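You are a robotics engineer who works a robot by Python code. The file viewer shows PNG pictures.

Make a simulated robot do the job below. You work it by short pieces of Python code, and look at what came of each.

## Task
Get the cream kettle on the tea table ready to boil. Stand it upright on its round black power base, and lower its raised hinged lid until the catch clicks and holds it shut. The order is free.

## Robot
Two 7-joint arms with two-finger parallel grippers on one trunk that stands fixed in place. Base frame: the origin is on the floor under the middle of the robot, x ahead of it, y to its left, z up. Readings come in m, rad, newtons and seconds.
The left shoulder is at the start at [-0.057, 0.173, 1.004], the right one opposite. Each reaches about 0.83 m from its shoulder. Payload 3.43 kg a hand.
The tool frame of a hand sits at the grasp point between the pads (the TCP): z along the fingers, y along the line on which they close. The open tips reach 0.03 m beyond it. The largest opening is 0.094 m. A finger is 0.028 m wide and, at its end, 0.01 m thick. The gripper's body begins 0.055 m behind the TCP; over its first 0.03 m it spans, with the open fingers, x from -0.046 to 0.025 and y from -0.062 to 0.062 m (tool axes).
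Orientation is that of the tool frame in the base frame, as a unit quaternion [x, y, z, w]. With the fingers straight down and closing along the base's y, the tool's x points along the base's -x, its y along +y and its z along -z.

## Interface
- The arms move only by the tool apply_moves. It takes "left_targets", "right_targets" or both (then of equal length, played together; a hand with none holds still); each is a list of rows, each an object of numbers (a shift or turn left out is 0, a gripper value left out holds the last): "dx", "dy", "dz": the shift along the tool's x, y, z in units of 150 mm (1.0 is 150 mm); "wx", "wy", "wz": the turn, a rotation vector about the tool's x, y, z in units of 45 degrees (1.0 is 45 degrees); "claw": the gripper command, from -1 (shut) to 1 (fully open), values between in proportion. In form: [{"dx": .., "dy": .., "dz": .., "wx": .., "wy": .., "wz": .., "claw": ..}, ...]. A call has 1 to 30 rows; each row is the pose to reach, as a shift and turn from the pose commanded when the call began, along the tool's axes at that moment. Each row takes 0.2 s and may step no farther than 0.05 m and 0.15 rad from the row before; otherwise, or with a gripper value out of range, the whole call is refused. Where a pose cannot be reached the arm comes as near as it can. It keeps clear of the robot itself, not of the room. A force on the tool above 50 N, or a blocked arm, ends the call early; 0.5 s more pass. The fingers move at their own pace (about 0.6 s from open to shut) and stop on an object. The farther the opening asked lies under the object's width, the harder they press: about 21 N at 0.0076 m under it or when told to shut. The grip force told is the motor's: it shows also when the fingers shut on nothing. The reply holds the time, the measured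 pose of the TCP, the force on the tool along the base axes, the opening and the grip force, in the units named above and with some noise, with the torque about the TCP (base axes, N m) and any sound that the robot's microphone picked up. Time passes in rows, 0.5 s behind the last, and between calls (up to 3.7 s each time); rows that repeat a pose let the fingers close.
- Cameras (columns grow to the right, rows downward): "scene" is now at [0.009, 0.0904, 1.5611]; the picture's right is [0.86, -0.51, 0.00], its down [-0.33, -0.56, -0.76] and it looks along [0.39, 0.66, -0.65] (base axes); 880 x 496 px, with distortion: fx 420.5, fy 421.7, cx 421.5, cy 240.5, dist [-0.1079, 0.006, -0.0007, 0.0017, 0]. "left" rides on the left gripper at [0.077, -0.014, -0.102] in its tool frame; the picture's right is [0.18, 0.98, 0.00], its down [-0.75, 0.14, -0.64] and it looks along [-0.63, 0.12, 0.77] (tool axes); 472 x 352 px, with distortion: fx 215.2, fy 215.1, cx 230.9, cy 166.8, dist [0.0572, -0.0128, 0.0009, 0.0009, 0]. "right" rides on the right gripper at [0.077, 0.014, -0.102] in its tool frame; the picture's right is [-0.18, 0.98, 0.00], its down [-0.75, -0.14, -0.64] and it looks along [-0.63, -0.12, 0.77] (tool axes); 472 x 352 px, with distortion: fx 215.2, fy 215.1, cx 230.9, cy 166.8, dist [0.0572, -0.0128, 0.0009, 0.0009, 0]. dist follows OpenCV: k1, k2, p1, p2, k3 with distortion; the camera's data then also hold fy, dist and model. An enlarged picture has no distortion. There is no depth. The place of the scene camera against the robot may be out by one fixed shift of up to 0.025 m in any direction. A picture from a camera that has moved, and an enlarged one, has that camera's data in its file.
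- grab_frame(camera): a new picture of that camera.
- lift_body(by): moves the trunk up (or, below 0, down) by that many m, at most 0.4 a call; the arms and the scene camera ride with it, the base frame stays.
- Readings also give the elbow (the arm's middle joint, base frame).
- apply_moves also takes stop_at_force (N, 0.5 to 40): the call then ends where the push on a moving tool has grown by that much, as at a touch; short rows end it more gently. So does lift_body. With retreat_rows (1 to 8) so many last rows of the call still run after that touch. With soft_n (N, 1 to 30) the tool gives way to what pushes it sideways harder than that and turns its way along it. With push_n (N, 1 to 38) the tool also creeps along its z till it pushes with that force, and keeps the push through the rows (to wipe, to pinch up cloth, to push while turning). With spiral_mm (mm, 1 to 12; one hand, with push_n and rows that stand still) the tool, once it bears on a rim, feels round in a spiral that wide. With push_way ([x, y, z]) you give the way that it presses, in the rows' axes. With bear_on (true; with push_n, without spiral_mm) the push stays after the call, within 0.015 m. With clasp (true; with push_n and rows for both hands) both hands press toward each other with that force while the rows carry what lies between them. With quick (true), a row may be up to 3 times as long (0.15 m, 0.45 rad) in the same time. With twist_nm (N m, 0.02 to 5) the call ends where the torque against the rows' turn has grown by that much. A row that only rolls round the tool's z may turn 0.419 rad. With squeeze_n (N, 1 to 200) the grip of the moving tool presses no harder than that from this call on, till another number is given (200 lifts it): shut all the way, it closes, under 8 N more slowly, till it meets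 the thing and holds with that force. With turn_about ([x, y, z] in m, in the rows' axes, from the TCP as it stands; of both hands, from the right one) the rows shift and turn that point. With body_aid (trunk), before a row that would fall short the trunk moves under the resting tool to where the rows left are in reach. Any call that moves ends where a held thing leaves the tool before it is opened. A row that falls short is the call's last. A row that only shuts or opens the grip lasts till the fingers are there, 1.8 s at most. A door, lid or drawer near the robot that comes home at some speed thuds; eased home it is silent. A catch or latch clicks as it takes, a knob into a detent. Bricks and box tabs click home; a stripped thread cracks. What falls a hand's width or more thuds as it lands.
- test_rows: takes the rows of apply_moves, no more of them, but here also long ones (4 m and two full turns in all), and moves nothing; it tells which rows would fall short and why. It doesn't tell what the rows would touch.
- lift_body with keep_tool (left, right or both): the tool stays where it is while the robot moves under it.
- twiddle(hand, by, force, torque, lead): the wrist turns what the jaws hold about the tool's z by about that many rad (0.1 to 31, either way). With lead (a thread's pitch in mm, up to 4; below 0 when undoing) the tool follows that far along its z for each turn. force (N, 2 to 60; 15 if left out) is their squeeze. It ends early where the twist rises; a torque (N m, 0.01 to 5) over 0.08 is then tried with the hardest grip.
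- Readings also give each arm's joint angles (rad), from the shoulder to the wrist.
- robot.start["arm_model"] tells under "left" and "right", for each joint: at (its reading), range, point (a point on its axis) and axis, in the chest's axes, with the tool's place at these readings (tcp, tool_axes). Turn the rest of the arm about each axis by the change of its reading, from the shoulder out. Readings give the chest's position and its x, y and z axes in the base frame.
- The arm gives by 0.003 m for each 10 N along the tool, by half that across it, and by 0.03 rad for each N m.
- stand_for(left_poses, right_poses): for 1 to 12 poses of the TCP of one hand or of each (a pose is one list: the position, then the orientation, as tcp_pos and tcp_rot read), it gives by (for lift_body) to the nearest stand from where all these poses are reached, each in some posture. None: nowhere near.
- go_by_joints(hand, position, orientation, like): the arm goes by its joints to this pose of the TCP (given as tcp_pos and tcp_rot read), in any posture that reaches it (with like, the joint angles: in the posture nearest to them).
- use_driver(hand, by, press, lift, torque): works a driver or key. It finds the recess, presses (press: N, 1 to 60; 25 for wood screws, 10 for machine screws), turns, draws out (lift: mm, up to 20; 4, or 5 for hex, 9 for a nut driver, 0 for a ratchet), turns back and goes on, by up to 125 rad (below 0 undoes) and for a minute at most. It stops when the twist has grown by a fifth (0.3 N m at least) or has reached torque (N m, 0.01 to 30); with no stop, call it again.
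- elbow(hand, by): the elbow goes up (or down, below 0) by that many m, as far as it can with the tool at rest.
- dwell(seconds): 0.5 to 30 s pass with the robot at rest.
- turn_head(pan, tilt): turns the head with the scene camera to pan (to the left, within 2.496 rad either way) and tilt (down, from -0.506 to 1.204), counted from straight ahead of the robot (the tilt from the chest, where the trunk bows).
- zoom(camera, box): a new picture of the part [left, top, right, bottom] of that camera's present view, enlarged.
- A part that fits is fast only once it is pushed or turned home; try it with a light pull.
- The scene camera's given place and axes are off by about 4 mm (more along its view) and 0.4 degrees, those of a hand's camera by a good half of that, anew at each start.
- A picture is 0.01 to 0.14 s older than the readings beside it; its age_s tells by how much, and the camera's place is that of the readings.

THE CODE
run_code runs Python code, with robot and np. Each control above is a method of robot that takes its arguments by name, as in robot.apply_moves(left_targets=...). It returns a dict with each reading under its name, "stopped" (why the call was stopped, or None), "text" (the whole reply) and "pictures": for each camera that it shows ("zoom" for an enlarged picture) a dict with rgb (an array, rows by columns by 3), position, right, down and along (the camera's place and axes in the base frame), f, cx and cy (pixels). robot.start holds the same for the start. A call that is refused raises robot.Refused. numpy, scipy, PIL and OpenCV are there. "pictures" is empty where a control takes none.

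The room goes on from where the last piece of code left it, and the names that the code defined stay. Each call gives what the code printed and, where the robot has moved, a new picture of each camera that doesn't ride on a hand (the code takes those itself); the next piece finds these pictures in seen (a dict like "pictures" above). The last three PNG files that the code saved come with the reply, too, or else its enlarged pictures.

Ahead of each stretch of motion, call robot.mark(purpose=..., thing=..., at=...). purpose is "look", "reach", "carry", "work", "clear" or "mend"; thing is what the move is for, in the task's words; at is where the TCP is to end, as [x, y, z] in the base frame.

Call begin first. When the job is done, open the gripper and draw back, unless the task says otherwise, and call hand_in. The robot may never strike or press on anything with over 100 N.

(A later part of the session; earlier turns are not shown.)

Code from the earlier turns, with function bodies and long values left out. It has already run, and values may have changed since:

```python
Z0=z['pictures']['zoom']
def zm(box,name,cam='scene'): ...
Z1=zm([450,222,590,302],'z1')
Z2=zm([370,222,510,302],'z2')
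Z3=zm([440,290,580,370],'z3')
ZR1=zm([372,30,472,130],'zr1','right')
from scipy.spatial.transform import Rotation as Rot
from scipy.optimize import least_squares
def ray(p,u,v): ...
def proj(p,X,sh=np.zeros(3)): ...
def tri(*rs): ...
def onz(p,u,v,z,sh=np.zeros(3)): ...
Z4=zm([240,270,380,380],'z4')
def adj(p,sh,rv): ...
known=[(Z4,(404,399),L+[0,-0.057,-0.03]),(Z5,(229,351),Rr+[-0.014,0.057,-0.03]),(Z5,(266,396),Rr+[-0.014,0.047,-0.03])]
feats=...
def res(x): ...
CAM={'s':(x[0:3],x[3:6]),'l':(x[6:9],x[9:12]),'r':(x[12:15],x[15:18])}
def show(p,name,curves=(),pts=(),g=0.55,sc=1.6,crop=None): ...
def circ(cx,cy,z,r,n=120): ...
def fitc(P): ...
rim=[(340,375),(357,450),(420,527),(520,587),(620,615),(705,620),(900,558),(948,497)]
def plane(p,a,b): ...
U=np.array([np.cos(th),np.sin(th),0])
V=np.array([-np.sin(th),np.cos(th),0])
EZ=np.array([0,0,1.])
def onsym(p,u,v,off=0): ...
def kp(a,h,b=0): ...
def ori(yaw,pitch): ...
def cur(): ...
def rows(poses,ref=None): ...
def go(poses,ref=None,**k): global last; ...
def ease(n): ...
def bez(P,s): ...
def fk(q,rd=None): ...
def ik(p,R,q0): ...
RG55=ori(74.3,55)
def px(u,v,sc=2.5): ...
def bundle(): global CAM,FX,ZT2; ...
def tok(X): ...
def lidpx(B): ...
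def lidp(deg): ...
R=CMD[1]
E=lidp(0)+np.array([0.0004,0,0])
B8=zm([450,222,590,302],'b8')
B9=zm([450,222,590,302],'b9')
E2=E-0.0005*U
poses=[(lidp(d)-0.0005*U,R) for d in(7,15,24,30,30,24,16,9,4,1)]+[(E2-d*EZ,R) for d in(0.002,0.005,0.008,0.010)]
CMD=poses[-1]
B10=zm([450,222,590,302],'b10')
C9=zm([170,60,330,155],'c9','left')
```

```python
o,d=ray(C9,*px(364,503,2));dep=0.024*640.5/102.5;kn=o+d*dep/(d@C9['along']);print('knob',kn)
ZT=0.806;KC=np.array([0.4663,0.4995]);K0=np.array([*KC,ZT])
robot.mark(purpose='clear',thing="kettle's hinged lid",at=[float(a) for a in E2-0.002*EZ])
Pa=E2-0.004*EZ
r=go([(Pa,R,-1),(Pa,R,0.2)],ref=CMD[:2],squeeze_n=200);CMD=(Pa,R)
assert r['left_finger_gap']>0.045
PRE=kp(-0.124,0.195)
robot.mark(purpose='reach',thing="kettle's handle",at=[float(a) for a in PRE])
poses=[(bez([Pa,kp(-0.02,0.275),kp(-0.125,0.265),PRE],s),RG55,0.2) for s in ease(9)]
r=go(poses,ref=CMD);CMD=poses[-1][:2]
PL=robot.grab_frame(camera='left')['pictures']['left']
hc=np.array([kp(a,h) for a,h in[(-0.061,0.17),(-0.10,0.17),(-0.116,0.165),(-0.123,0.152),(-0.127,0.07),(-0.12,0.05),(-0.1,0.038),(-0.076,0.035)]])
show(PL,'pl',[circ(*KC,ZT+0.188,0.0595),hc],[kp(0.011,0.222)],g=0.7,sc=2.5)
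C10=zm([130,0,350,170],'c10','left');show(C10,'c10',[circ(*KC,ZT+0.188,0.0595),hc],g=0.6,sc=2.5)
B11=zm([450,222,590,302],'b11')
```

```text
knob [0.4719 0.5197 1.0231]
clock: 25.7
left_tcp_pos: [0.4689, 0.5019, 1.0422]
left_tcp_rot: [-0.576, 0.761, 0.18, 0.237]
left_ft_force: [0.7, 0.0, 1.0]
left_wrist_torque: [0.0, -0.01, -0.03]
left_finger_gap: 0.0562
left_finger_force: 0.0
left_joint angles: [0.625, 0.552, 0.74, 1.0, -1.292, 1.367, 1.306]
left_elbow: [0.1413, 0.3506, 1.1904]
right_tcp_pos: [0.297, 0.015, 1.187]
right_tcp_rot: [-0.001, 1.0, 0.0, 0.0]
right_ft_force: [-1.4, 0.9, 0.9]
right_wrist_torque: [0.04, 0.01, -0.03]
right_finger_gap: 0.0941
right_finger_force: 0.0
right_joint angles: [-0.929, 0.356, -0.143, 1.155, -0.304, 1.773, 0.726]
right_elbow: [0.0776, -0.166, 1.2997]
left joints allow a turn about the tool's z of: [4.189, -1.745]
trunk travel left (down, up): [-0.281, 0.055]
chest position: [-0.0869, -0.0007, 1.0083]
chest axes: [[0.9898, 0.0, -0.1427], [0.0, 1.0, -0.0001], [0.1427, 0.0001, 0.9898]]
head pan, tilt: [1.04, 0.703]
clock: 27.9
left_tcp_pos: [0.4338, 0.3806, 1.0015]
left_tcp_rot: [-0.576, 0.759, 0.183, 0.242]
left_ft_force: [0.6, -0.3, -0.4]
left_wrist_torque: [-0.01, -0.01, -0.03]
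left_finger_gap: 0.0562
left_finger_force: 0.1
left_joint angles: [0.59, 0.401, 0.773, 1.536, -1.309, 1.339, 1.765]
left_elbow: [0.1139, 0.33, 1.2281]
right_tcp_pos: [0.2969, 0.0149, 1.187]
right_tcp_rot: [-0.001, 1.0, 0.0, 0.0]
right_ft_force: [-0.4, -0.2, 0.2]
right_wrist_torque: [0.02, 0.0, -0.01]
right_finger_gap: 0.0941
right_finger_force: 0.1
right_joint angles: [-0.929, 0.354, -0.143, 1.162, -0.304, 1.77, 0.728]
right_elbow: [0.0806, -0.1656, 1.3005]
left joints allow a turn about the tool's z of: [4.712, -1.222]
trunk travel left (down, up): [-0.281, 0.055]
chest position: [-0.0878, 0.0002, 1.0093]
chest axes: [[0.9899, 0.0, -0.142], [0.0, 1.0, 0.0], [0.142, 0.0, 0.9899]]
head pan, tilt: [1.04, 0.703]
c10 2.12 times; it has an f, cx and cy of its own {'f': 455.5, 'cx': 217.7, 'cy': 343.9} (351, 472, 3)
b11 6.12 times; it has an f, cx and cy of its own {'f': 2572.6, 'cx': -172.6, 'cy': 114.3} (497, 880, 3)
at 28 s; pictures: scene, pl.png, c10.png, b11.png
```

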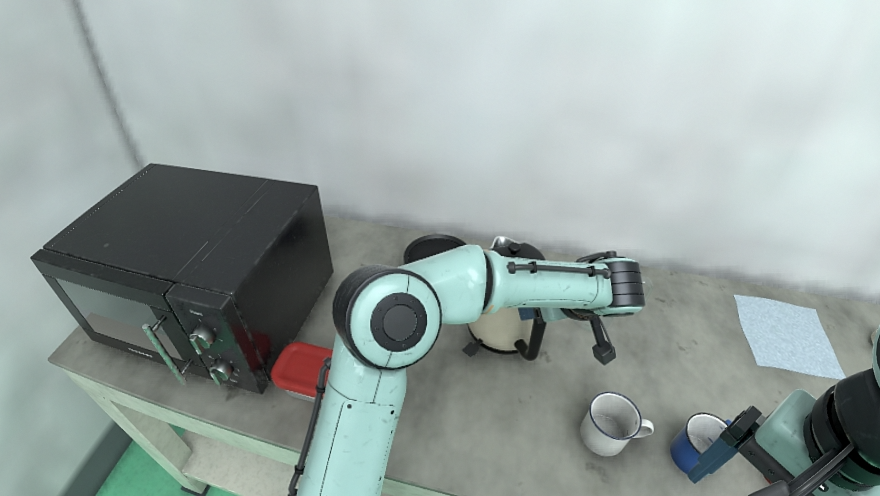

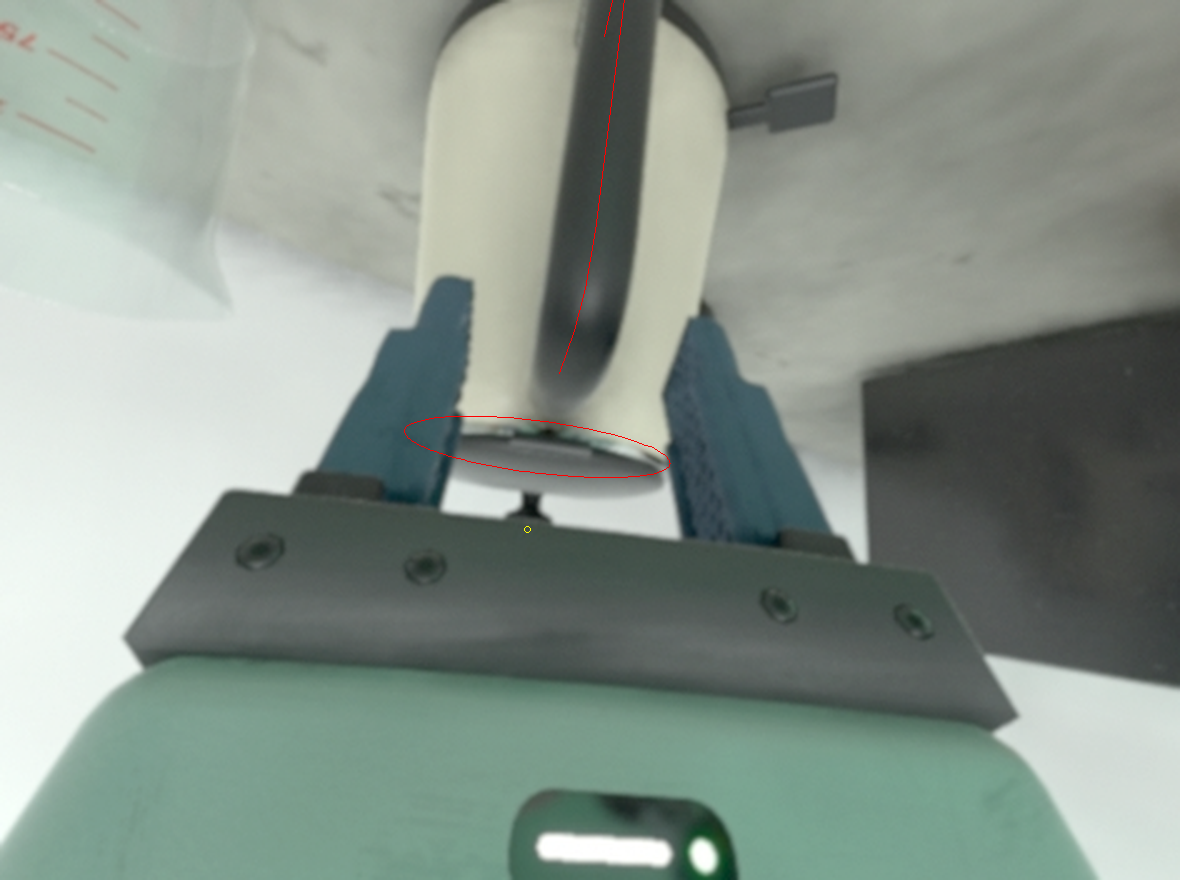

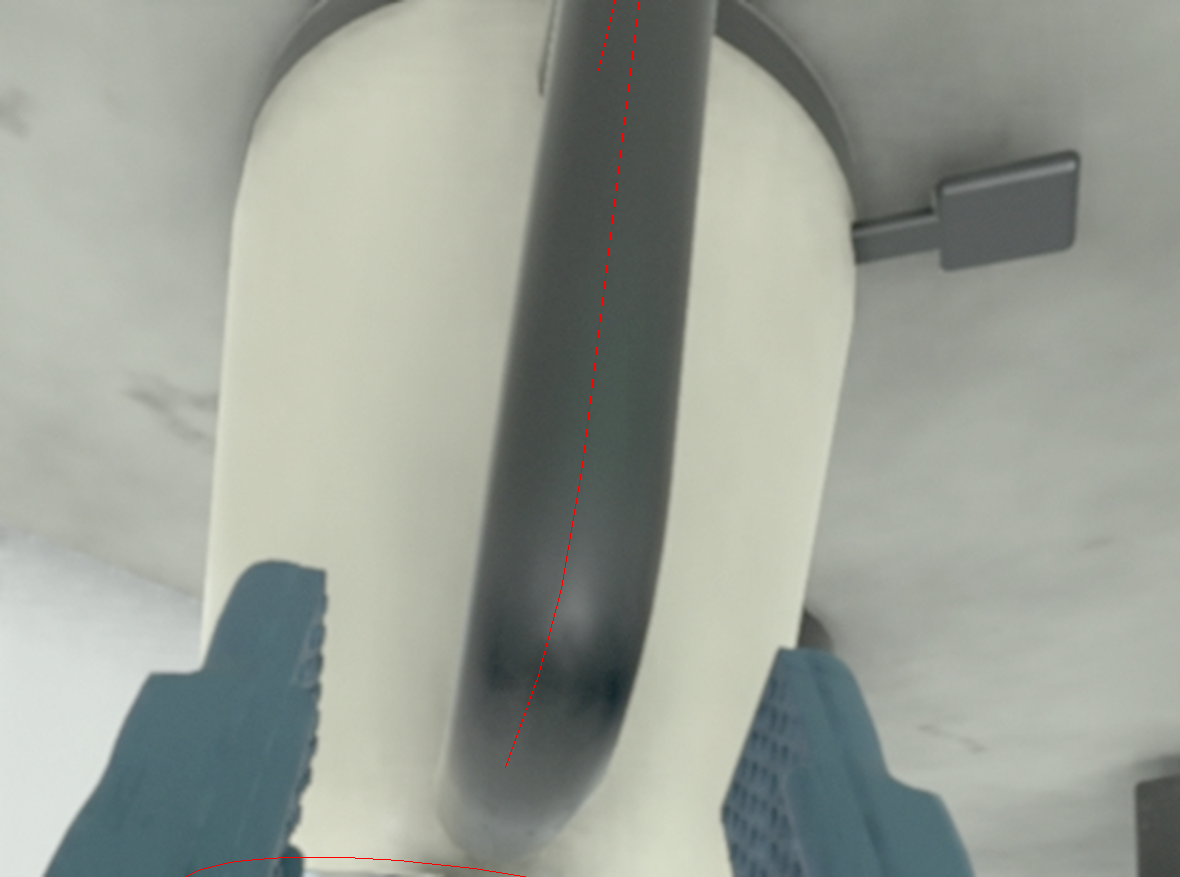

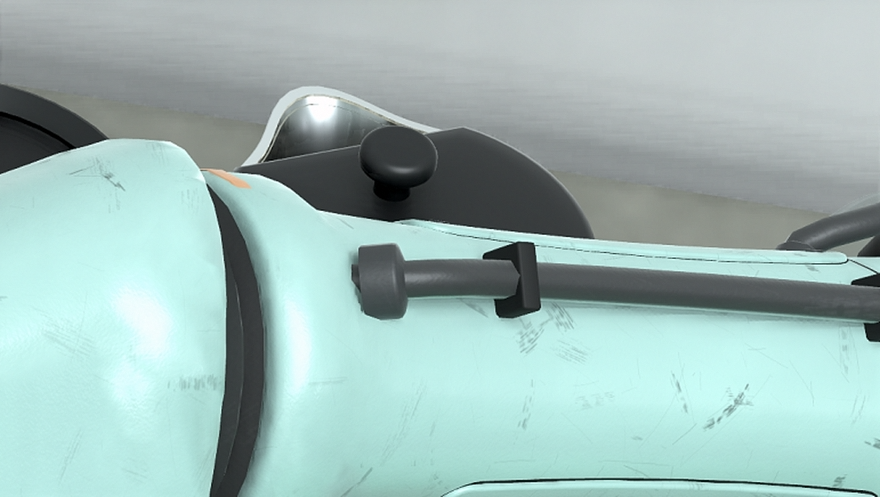

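```python
C11=zm([280,10,420,170],'c11','left');show(C11,'c11',g=0.9,sc=2.5)
C12=zm([170,140,280,215],'c12','left');show(C12,'c12',g=0.6,sc=2.5)
B12=zm([440,290,580,370],'b12')
```

```text
c11 2.25 times; it has an f, cx and cy of its own {'f': 483.9, 'cx': -22.7, 'cy': 343.5} (351, 472, 3)
c12 4.31 times; it has an f, cx and cy of its own {'f': 927.2, 'cx': 261.1, 'cy': 129.6} (351, 472, 3)
b12 5.99 times; it has an f, cx and cy of its own {'f': 2517.1, 'cx': -101.7, 'cy': -296.4} (497, 880, 3)
at 28 s; pictures: c11.png, c12.png, b12.png
```

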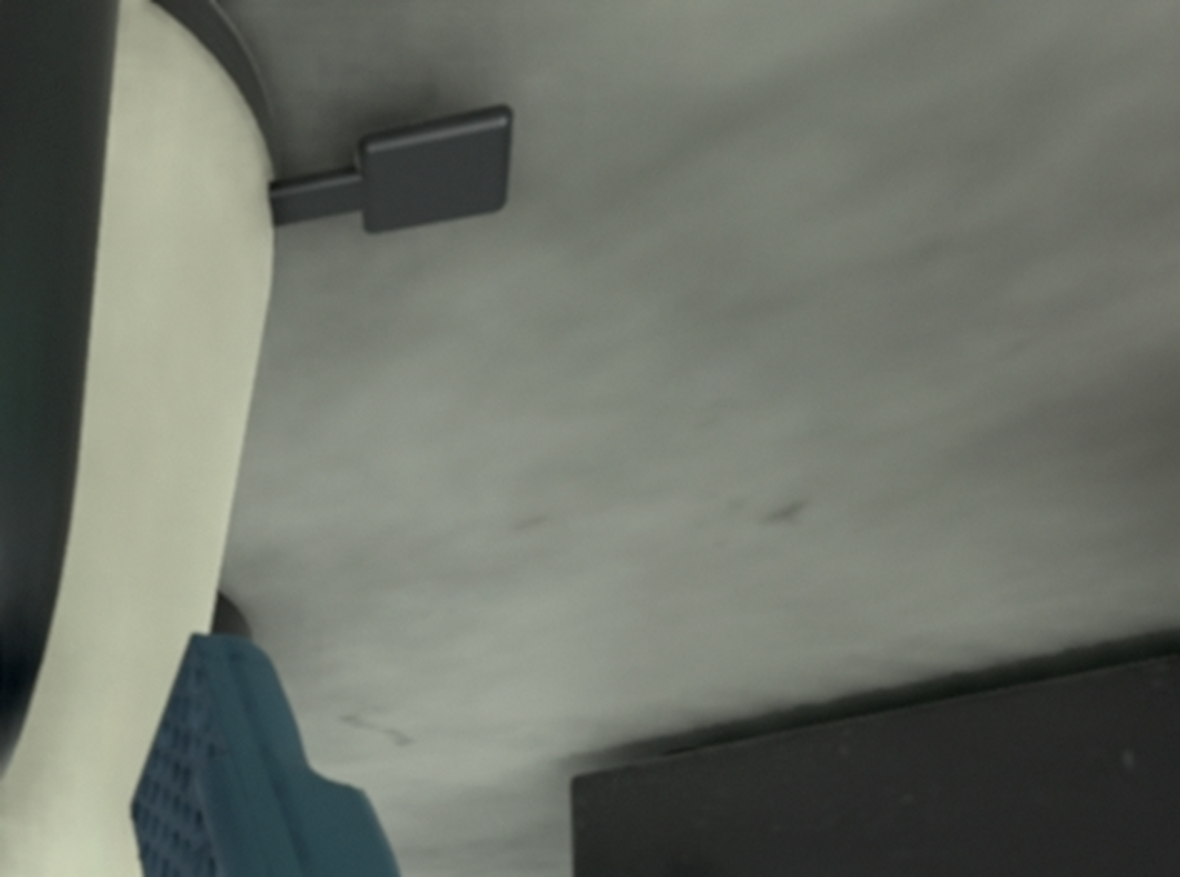

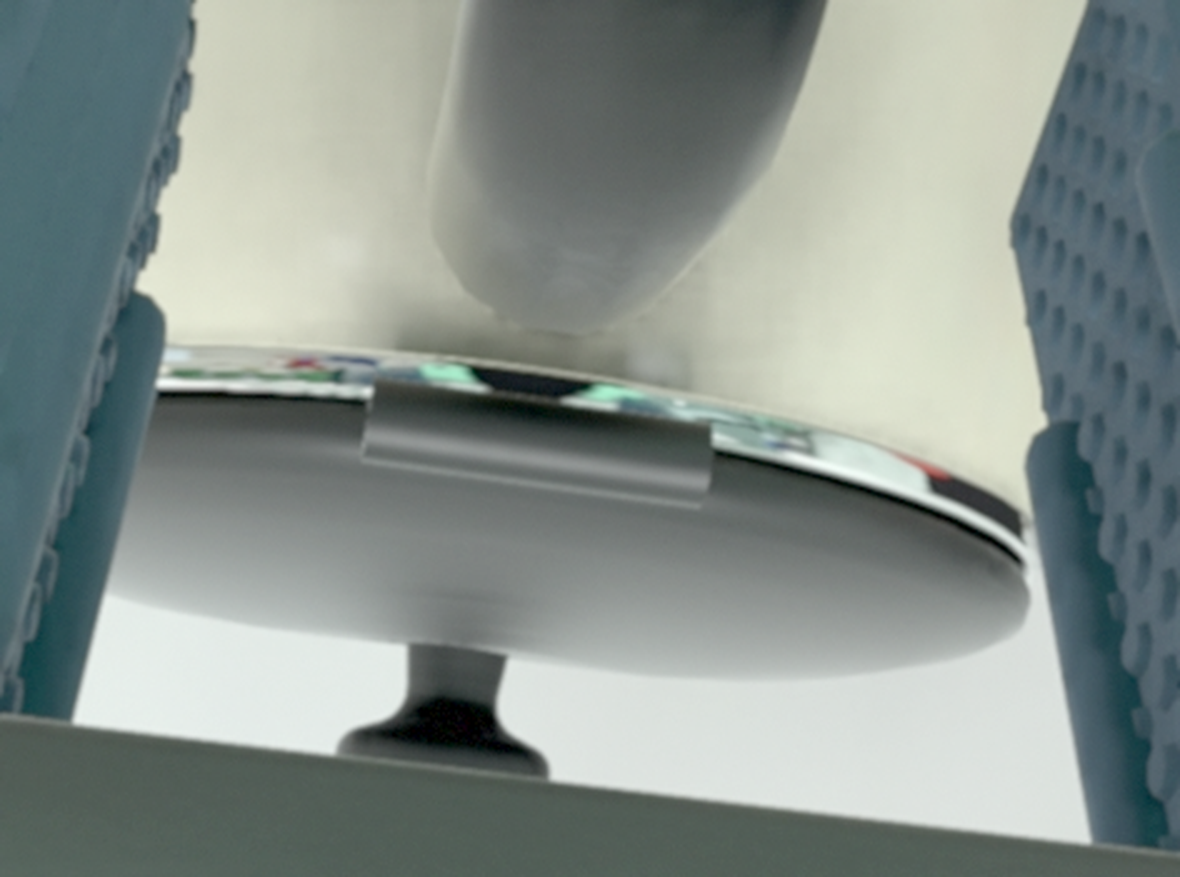

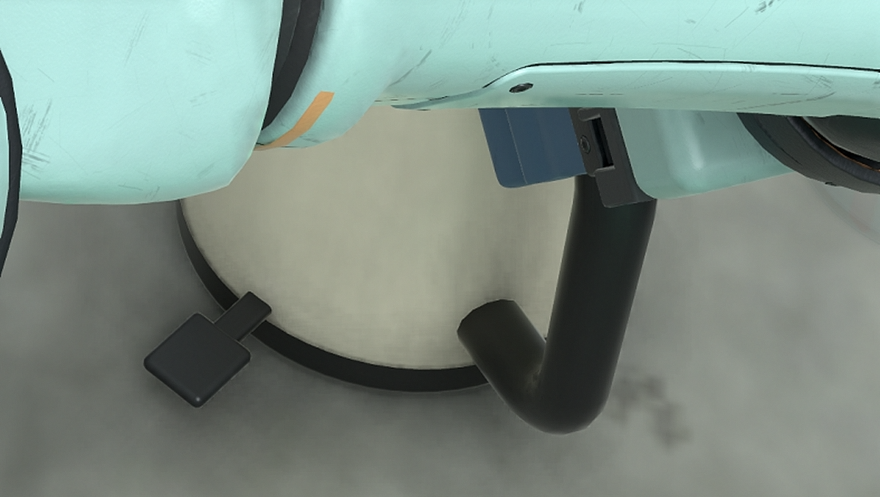

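```python
feats['lever'].append(('n',C11,*px(437,180)))
feats['s6'].append(('n',C11,*px(350,719)));feats['s7'].append(('n',C11,*px(403,741)));feats['oven'].append(('n',C11,*px(572,778)))
feats['s9']=[('s',Z4,729,271),('n',C11,*px(787,513))]
feats['hingeL']=[('s',Z1,451,381),('n',C12,*px(708,465))]
feats['hingeR']=[('s',Z1,538.5,363),('n',C12,*px(370,421))]
p,R=cur();known.append((B12,(501,188),p+R.apply([0.013,0.0281+0.0095,0.029])))
print('tip pred',proj(adj(B12,*CAM['s']),known[-1][2]))
bundle()
A0,A1,A2,A3=[adj(q,*CAM['s']) for q in(Z0,Z1,Z2,Z3)]
b,_=fitc([onz(A2,u,v,ZT2+0.021) for u,v in[(214,217),(430,74),(652,225),(440,367),(300,105),(580,115)]]);print('base',b)
k,_=fitc([onz(A3,u,v,ZT2) for u,v in[(177,212),(190,262),(220,307),(300,364),(360,386),(420,392),(485,385)]]);print('kettle',k)
for h in(0.185,0.188,0.19):print(h,fitc([onz(A1,u/1.6,v/1.6,ZT2+h) for u,v in rim]))
for n in('knob','hingeL','hingeR','lever'):print(n,tok(FX[n]))
AN=adj(C10,*CAM['n']);AR1=adj(ZR1,*CAM['r'])
pl=[plane(A3,(618,200),(584,350)),plane(AR1,(345,189),(465,242)),plane(AN,px(630,50),px(585,450))]
for z in(0.88,0.95):
    A=np.array([n[:2] for n,d in pl]);bb=np.array([d-n[2]*z for n,d in pl]);X=np.linalg.lstsq(A,bb,rcond=None)[0];print(z,tok(np.array([*X,z])),A@X-bb)
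print('tcp',tok(p))
```

```text
tip pred [[503.6968 190.7327]]
{'l': (array([-0.0004,  0.0003, -0.0004]), array([0.0007, 0.0015, 0.0004])), 'm': (array([-0.0007, -0.0011, -0.0014]), array([ 0.0012,  0.0001, -0.0001])), 'n': (array([-0.0001, -0.0025, -0.    ]), array([ 0.0009,  0.0015, -0.0013])), 'r': (array([ 0.0007, -0.0015, -0.0006]), array([-0.0049,  0.0002, -0.0002])), 's': (array([-0.0025, -0.0101, -0.0158]), array([ 0.0101, -0.0057, -0.0051]))} table 0.804858778551761 0.00253178360044551 maxres 1.6813825254396728
lever [0.3587 0.473  0.8276] [0.0013 0.0017 0.0024]
s1 [0.4922 0.3796 0.8049] [0.002  0.0017 0.0025]
s2 [0.4028 0.3339 0.8049] [0.0016 0.0015 0.0025]
s3 [0.3808 0.3386 0.8049] [0.0016 0.0015 0.0025]
s4 [0.3501 0.3115 0.8048] [0.0014 0.0014 0.0025]
s5 [0.4018 0.175  0.8049] [0.0017 0.0012 0.0025]
knob [0.4687 0.511  1.0258] [0.002  0.0024 0.0024]
cornerR [0.5115 0.5258 1.0089] [0.0032 0.0035 0.0035]
cornerL [0.4391 0.5493 1.0065] [0.0016 0.0022 0.002 ]
s6 [0.3114 0.8174 0.8049] [0.0017 0.0035 0.0025]
s7 [0.2801 0.8427 0.8048] [0.0017 0.0036 0.0025]
s8 [0.365  0.8269 0.8049] [0.0018 0.0036 0.0025]
oven [0.203  0.8414 0.819 ] [0.0017 0.0036 0.0027]
s9 [0.2113 0.6313 0.8049] [0.0014 0.0025 0.0025]
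hingeL [0.4363 0.4446 1.0019] [0.0014 0.0015 0.0016]
hingeR [0.4632 0.4368 1.0022] [0.0015 0.0015 0.0016]
base [0.4566 0.7494 0.0902]
kettle [0.4675 0.5014 0.0783]
0.185 (array([0.4708, 0.5041, 0.0602]), np.float64(0.00035837926798383546))
0.188 (array([0.4683, 0.5018, 0.0598]), np.float64(0.00035644368018271366))
0.19 (array([0.4667, 0.5003, 0.0596]), np.float64(0.0003551532882365496))
knob [0.0118 0.0008 0.2198]
hingeL [-0.061   0.014   0.1959]
hingeR [-0.0612 -0.014   0.1962]
lever [-0.0546  0.0964  0.0216]
0.88 [-0.1245 -0.0003  0.074 ] [ 0.0001  0.0001 -0.0001]
0.95 [-0.1212  0.0002  0.144 ] [ 0.0002  0.0004 -0.0002]
tcp [-0.1233 -0.0009  0.1955]
at 28 s; pictures: none, as the robot has not moved
```

```python
ZT=0.805;KC=np.array([0.4668,0.5011]);K0=np.array([*KC,ZT]);BC=np.array([0.4564,0.7492])
def sil(p,u,v):
    o,d=ray(p,u,v);t=((KC-o[:2])@d[:2])/(d[:2]@d[:2]);X=o+t*d;return round(float(np.linalg.norm(X[:2]-KC)),4),round(float(X[2]-ZT),3)
SL=[sil(AN,*px(u,v)) for u,v in[(228,290),(217,420),(207,560),(201,650)]];SRr=[sil(AN,*px(u,v)) for u,v in[(852,330),(832,450),(812,560),(800,635)]]
print(SL,SRr)
rw=(np.interp(0.131,[h for _,h in SL],[a for a,_ in SL])+np.interp(0.131,[h for _,h in SRr],[a for a,_ in SRr]))/2;print(rw)
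assert 0.063<rw<0.072
G=kp(-(rw-0.001+0.0275+0.003),0.148,0.0005)
robot.mark(purpose='reach',thing="kettle's handle",at=[float(a) for a in G])
poses=[(CMD[0]+(G-CMD[0])*s,RG55,0.2-0.3*s) for s in ease(6)]+[(G,RG55,-1)]
r=go(poses,ref=CMD,squeeze_n=200);CMD=(G,RG55);GR=cur()
PG=robot.grab_frame(camera='left')['pictures']['left'];show(PG,'pl',g=0.7,sc=2.5)
B13=zm([440,290,580,370],'b13')
```

```text
[(0.076, 0.051), (0.0725, 0.083), (0.0686, 0.116), (0.0661, 0.137)] [(0.0774, 0.035), (0.074, 0.067), (0.0708, 0.096), (0.069, 0.114)]
0.06790714285714286
clock: 29.9
left_tcp_pos: [0.4396, 0.4088, 0.954]
left_tcp_rot: [-0.577, 0.759, 0.181, 0.241]
left_ft_force: [0.5, 0.1, 0.2]
left_wrist_torque: [-0.02, 0.1, -0.01]
left_finger_gap: 0.0283
left_finger_force: 21.4
left_joint angles: [0.646, 0.483, 0.752, 1.543, -1.388, 1.255, 1.799]
left_elbow: [0.1277, 0.3472, 1.2094]
right_tcp_pos: [0.2969, 0.0149, 1.1869]
right_tcp_rot: [-0.001, 1.0, 0.0, 0.0]
right_ft_force: [-0.4, 0.3, -0.2]
right_wrist_torque: [0.01, 0.0, -0.01]
right_finger_gap: 0.0941
right_finger_force: 0.1
right_joint angles: [-0.929, 0.354, -0.143, 1.162, -0.304, 1.77, 0.728]
right_elbow: [0.0806, -0.1656, 1.3005]
left joints allow a turn about the tool's z of: [4.712, -1.222]
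trunk travel left (down, up): [-0.281, 0.055]
chest position: [-0.0878, 0.0002, 1.0092]
chest axes: [[0.9899, 0.0, -0.142], [0.0, 1.0, 0.0], [0.142, 0.0, 0.9899]]
head pan, tilt: [1.04, 0.703]
b13 5.99 times; it has an f, cx and cy of its own {'f': 2517.1, 'cx': -101.7, 'cy': -296.4} (497, 880, 3)
at 30 s; pictures: scene, pl.png, b13.png
```

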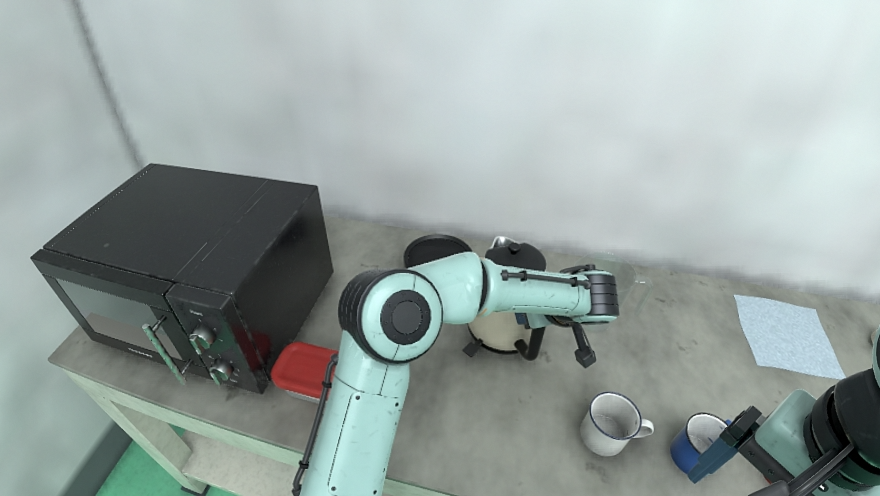

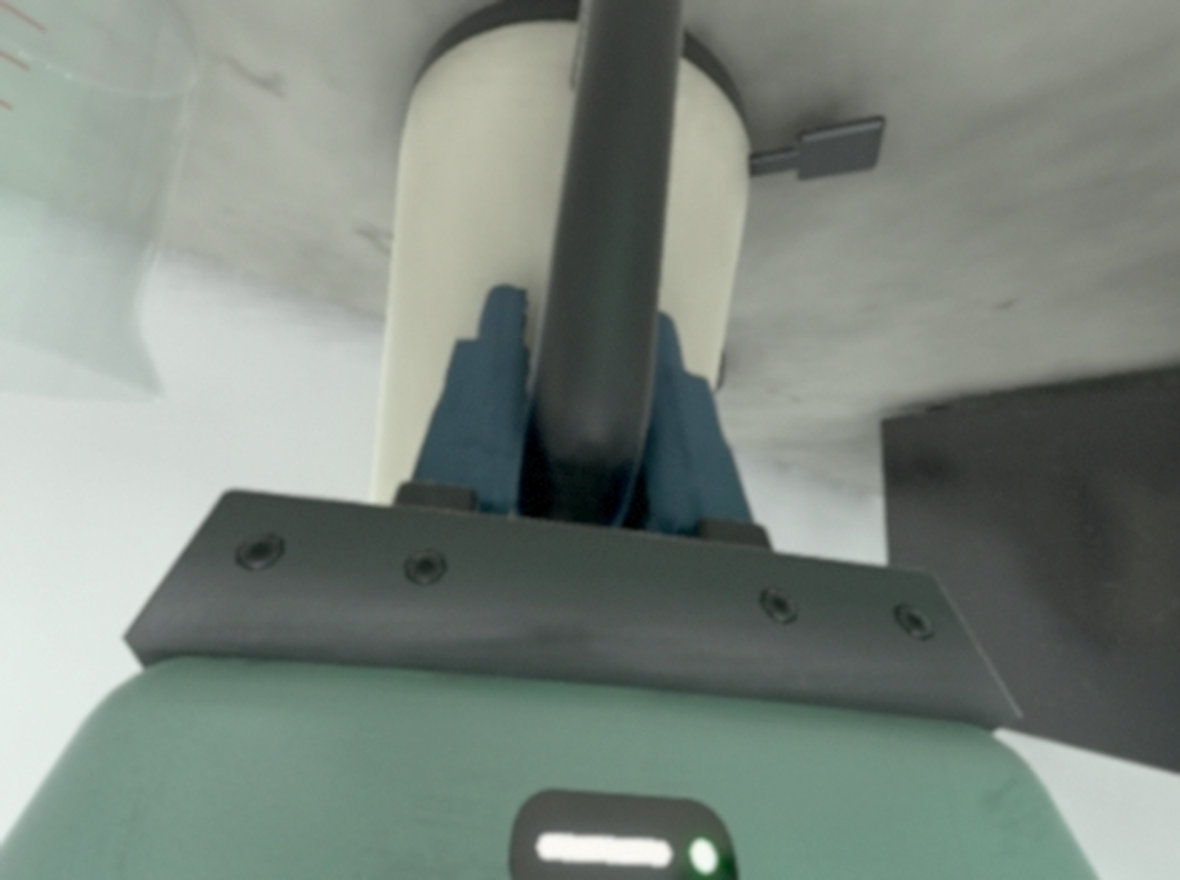

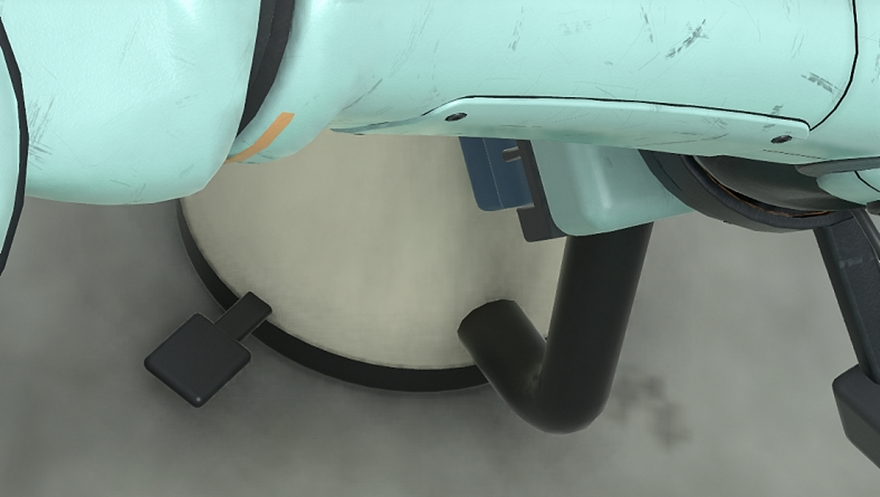

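```python
HB=[150,0,370,120]
H0=zm(HB,'h0','left');show(H0,'h0',g=0.7,sc=2.5)
T1=G+0.055*EZ+0.004*U
robot.mark(purpose='carry',thing="cream kettle",at=[float(a) for a in T1])
r=go([(G+(T1-G)*s,RG55,-1) for s in ease(7)],ref=CMD);CMD=(T1,RG55)
H1=zm(HB,'h1','left');show(H1,'h1',g=0.7,sc=2.5)
B14=zm([390,200,610,380],'b14')
```

```text
h0 2.18 times; it has an f, cx and cy of its own {'f': 470.2, 'cx': 175.1, 'cy': 395.4} (351, 472, 3)
clock: 31.9
left_tcp_pos: [0.4416, 0.4118, 1.0066]
left_tcp_rot: [-0.578, 0.76, 0.177, 0.238]
left_ft_force: [0.3, -0.4, -12.6]
left_wrist_torque: [-0.46, 0.13, -0.01]
left_finger_gap: 0.0284
left_finger_force: 20.9
left_joint angles: [0.63, 0.421, 0.771, 1.442, -1.292, 1.318, 1.663]
left_elbow: [0.1168, 0.3373, 1.2286]
right_tcp_pos: [0.298, 0.0162, 1.1858]
right_tcp_rot: [-0.001, 1.0, 0.0, 0.0]
right_ft_force: [-0.1, 0.7, -0.3]
right_wrist_torque: [0.01, -0.03, -0.03]
right_finger_gap: 0.0941
right_finger_force: 0.1
right_joint angles: [-0.929, 0.354, -0.143, 1.161, -0.304, 1.77, 0.728]
right_elbow: [0.0806, -0.1656, 1.3005]
left joints allow a turn about the tool's z of: [4.712, -1.222]
trunk travel left (down, up): [-0.281, 0.055]
chest position: [-0.0857, 0.0004, 1.0076]
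chest axes: [[0.9898, -0.0001, -0.1426], [0.0, 1.0, -0.0006], [0.1426, 0.0006, 0.9898]]
head pan, tilt: [1.04, 0.703]
h1 2.18 times; it has an f, cx and cy of its own {'f': 470.2, 'cx': 175.1, 'cy': 395.4} (351, 472, 3)
b14 2.68 times; it has an f, cx and cy of its own {'f': 1128.5, 'cx': 221.3, 'cy': 110.5} (497, 880, 3)
at 32 s; pictures: scene, h0.png, h1.png, b14.png
```

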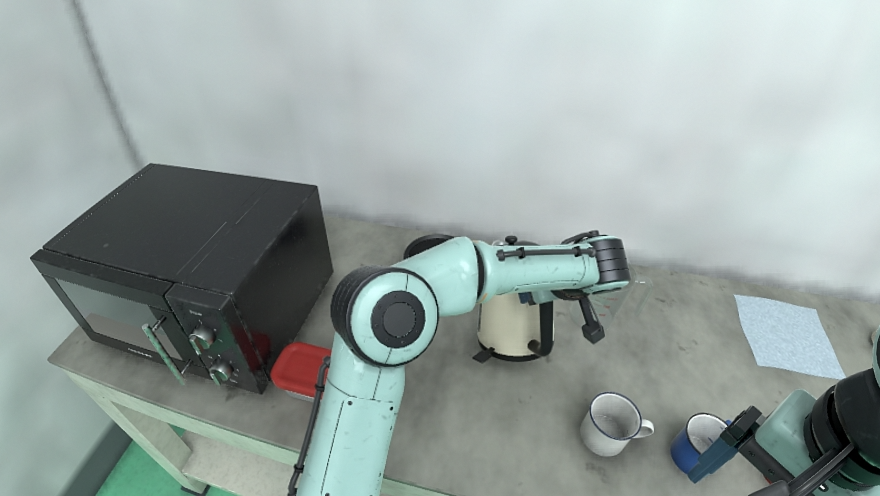

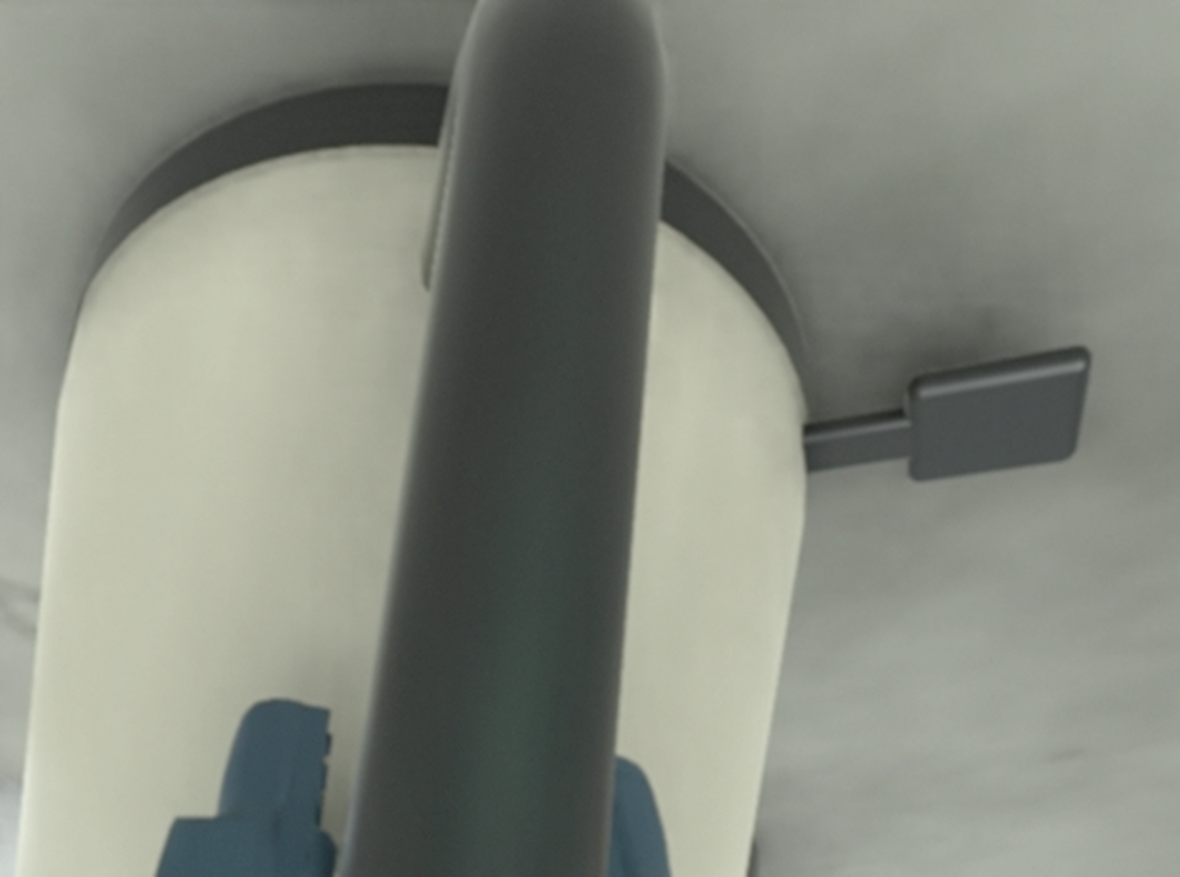

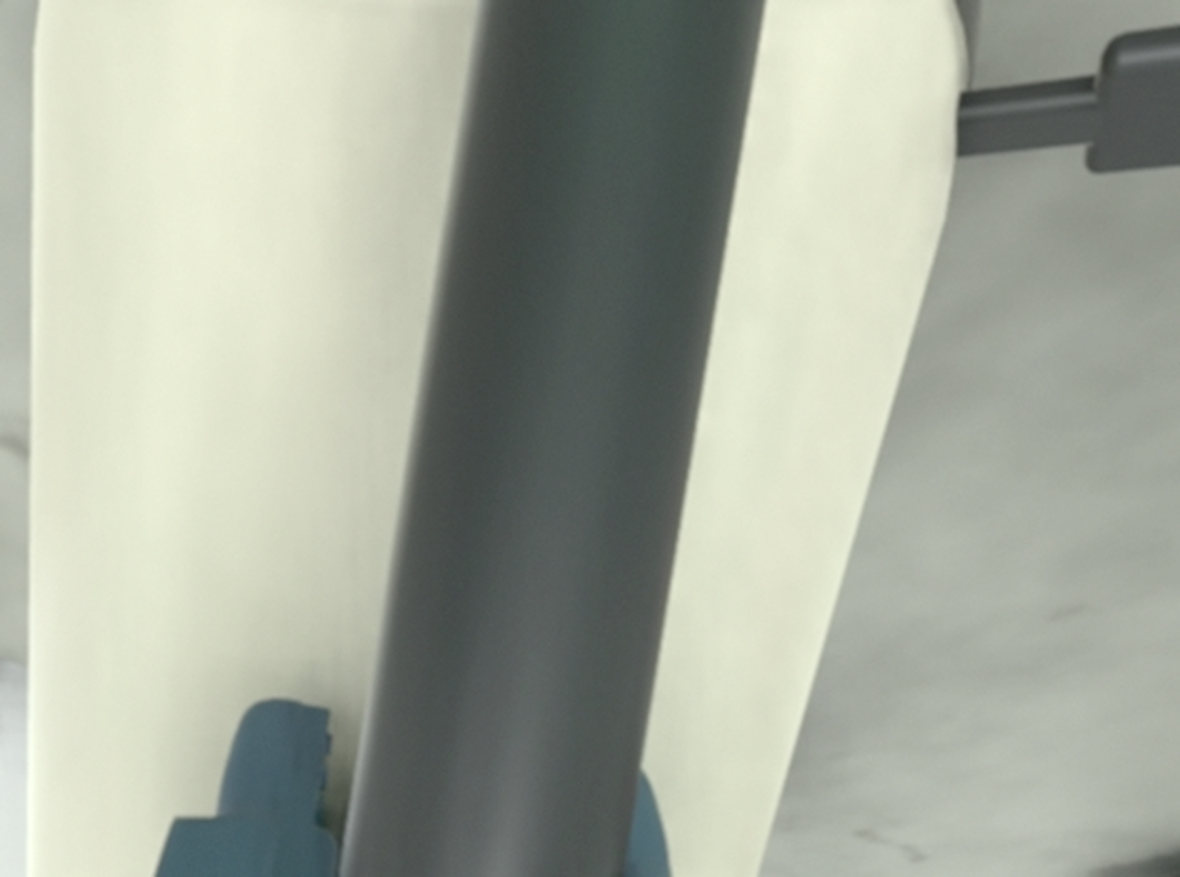

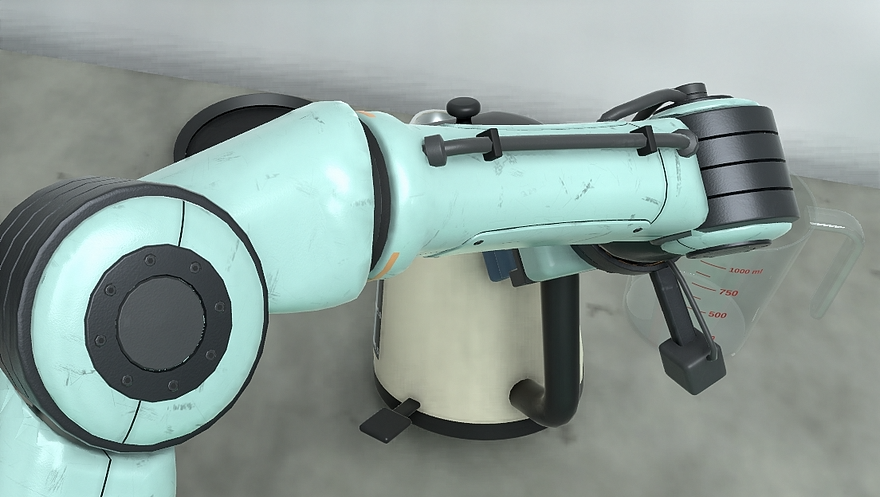

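```python
B15=zm([455,280,595,370],'b15');B16=zm([460,210,600,290],'b16')
PH=robot.grab_frame(camera='left')['pictures']['left']
A14,A15,A16=[adj(q,*CAM['s']) for q in(B14,B15,B16)]
KP={n:FX[n]+np.array([-0.0005,0.0002,0]) for n in('knob','lever')}
def kpose(x):
    Rm=Rot.from_rotvec(x[3]*U+x[4]*V+x[5]*EZ);piv=kp(-0.11,0.167)
    return lambda X:Rm.apply(X-piv)+piv+x[0]*U+x[1]*V+x[2]*EZ
hlow=kp(*onsym(A3,487,322))
lv_in=[onz(A3,u,v,FX['lever'][2]) for u,v in[(251,355),(199,313)]]
print(proj(H0,np.array(lv_in))*2.5)
bot=circ(*KC,ZT,0.078,400)
def cd(p,C,uv):return np.min(np.linalg.norm(proj(p,C)-uv,axis=1))
def f(x):
    T=kpose(x);r=list(proj(A14,T(KP['knob']))[0]-(463,107))+list(proj(A14,T(KP['lever']))[0]-(385,424))+list((proj(A14,T(hlow))[0]-(522,391))/3)
    r+=list((proj(H1,T(lv_in[1]))[0]-px(1090,172)-(proj(H0,lv_in[1])[0]-px(912,481)))/2)
    r+=[cd(A14,T(bot),uv) for uv in[(430,432),(480,440),(530,434)]]
    return np.array(r+[x[1]/0.002,x[3]/0.02,x[5]/0.02])
s=least_squares(f,[0,0,0.05,0,0.3,0]);print(s.x,np.degrees(s.x[3:]),s.fun);T=kpose(s.x);print('lowest',T(bot)[:,2].min()-ZT)
print('hand moved',tok(cur()[0])-tok(GR[0]))
hc=np.array([kp(a,h) for a,h in[(-0.061,0.172),(-0.10,0.171),(-0.116,0.165),(-0.122,0.152),(-0.126,0.07),(-0.12,0.05),(-0.1,0.038),(-0.076,0.035)]])
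show(A15,'b15',[T(bot),T(hc)],g=0.6);show(PH,'pl',[T(bot),T(hc)],g=0.6,sc=2.5);show(A16,'b16',[T(circ(*KC,ZT+0.19,0.0595))],g=0.6)
```

```text
b15 5.31 times; it has an f, cx and cy of its own {'f': 2234.1, 'cx': -123.3, 'cy': -209.5} (497, 880, 3)
b16 6.12 times; it has an f, cx and cy of its own {'f': 2572.6, 'cx': -234.9, 'cy': 189.0} (497, 880, 3)
[[922.1494 381.8816]
 [916.5486 473.7099]]
[ 0.0035 -0.0002  0.051  -0.0094  0.3278  0.0083] [-0.5365 18.7828  0.4741] [-0.0105  0.1499 -0.5407 -1.0828  0.177   1.3102  0.368  -0.9049  0.5346
  0.8288  0.4498 -0.1013 -0.4682  0.4137]
lowest -0.0006858239878193562
hand moved [ 0.0034 -0.0011  0.0526]
at 32 s; pictures: b15.png, pl.png, b16.png
```

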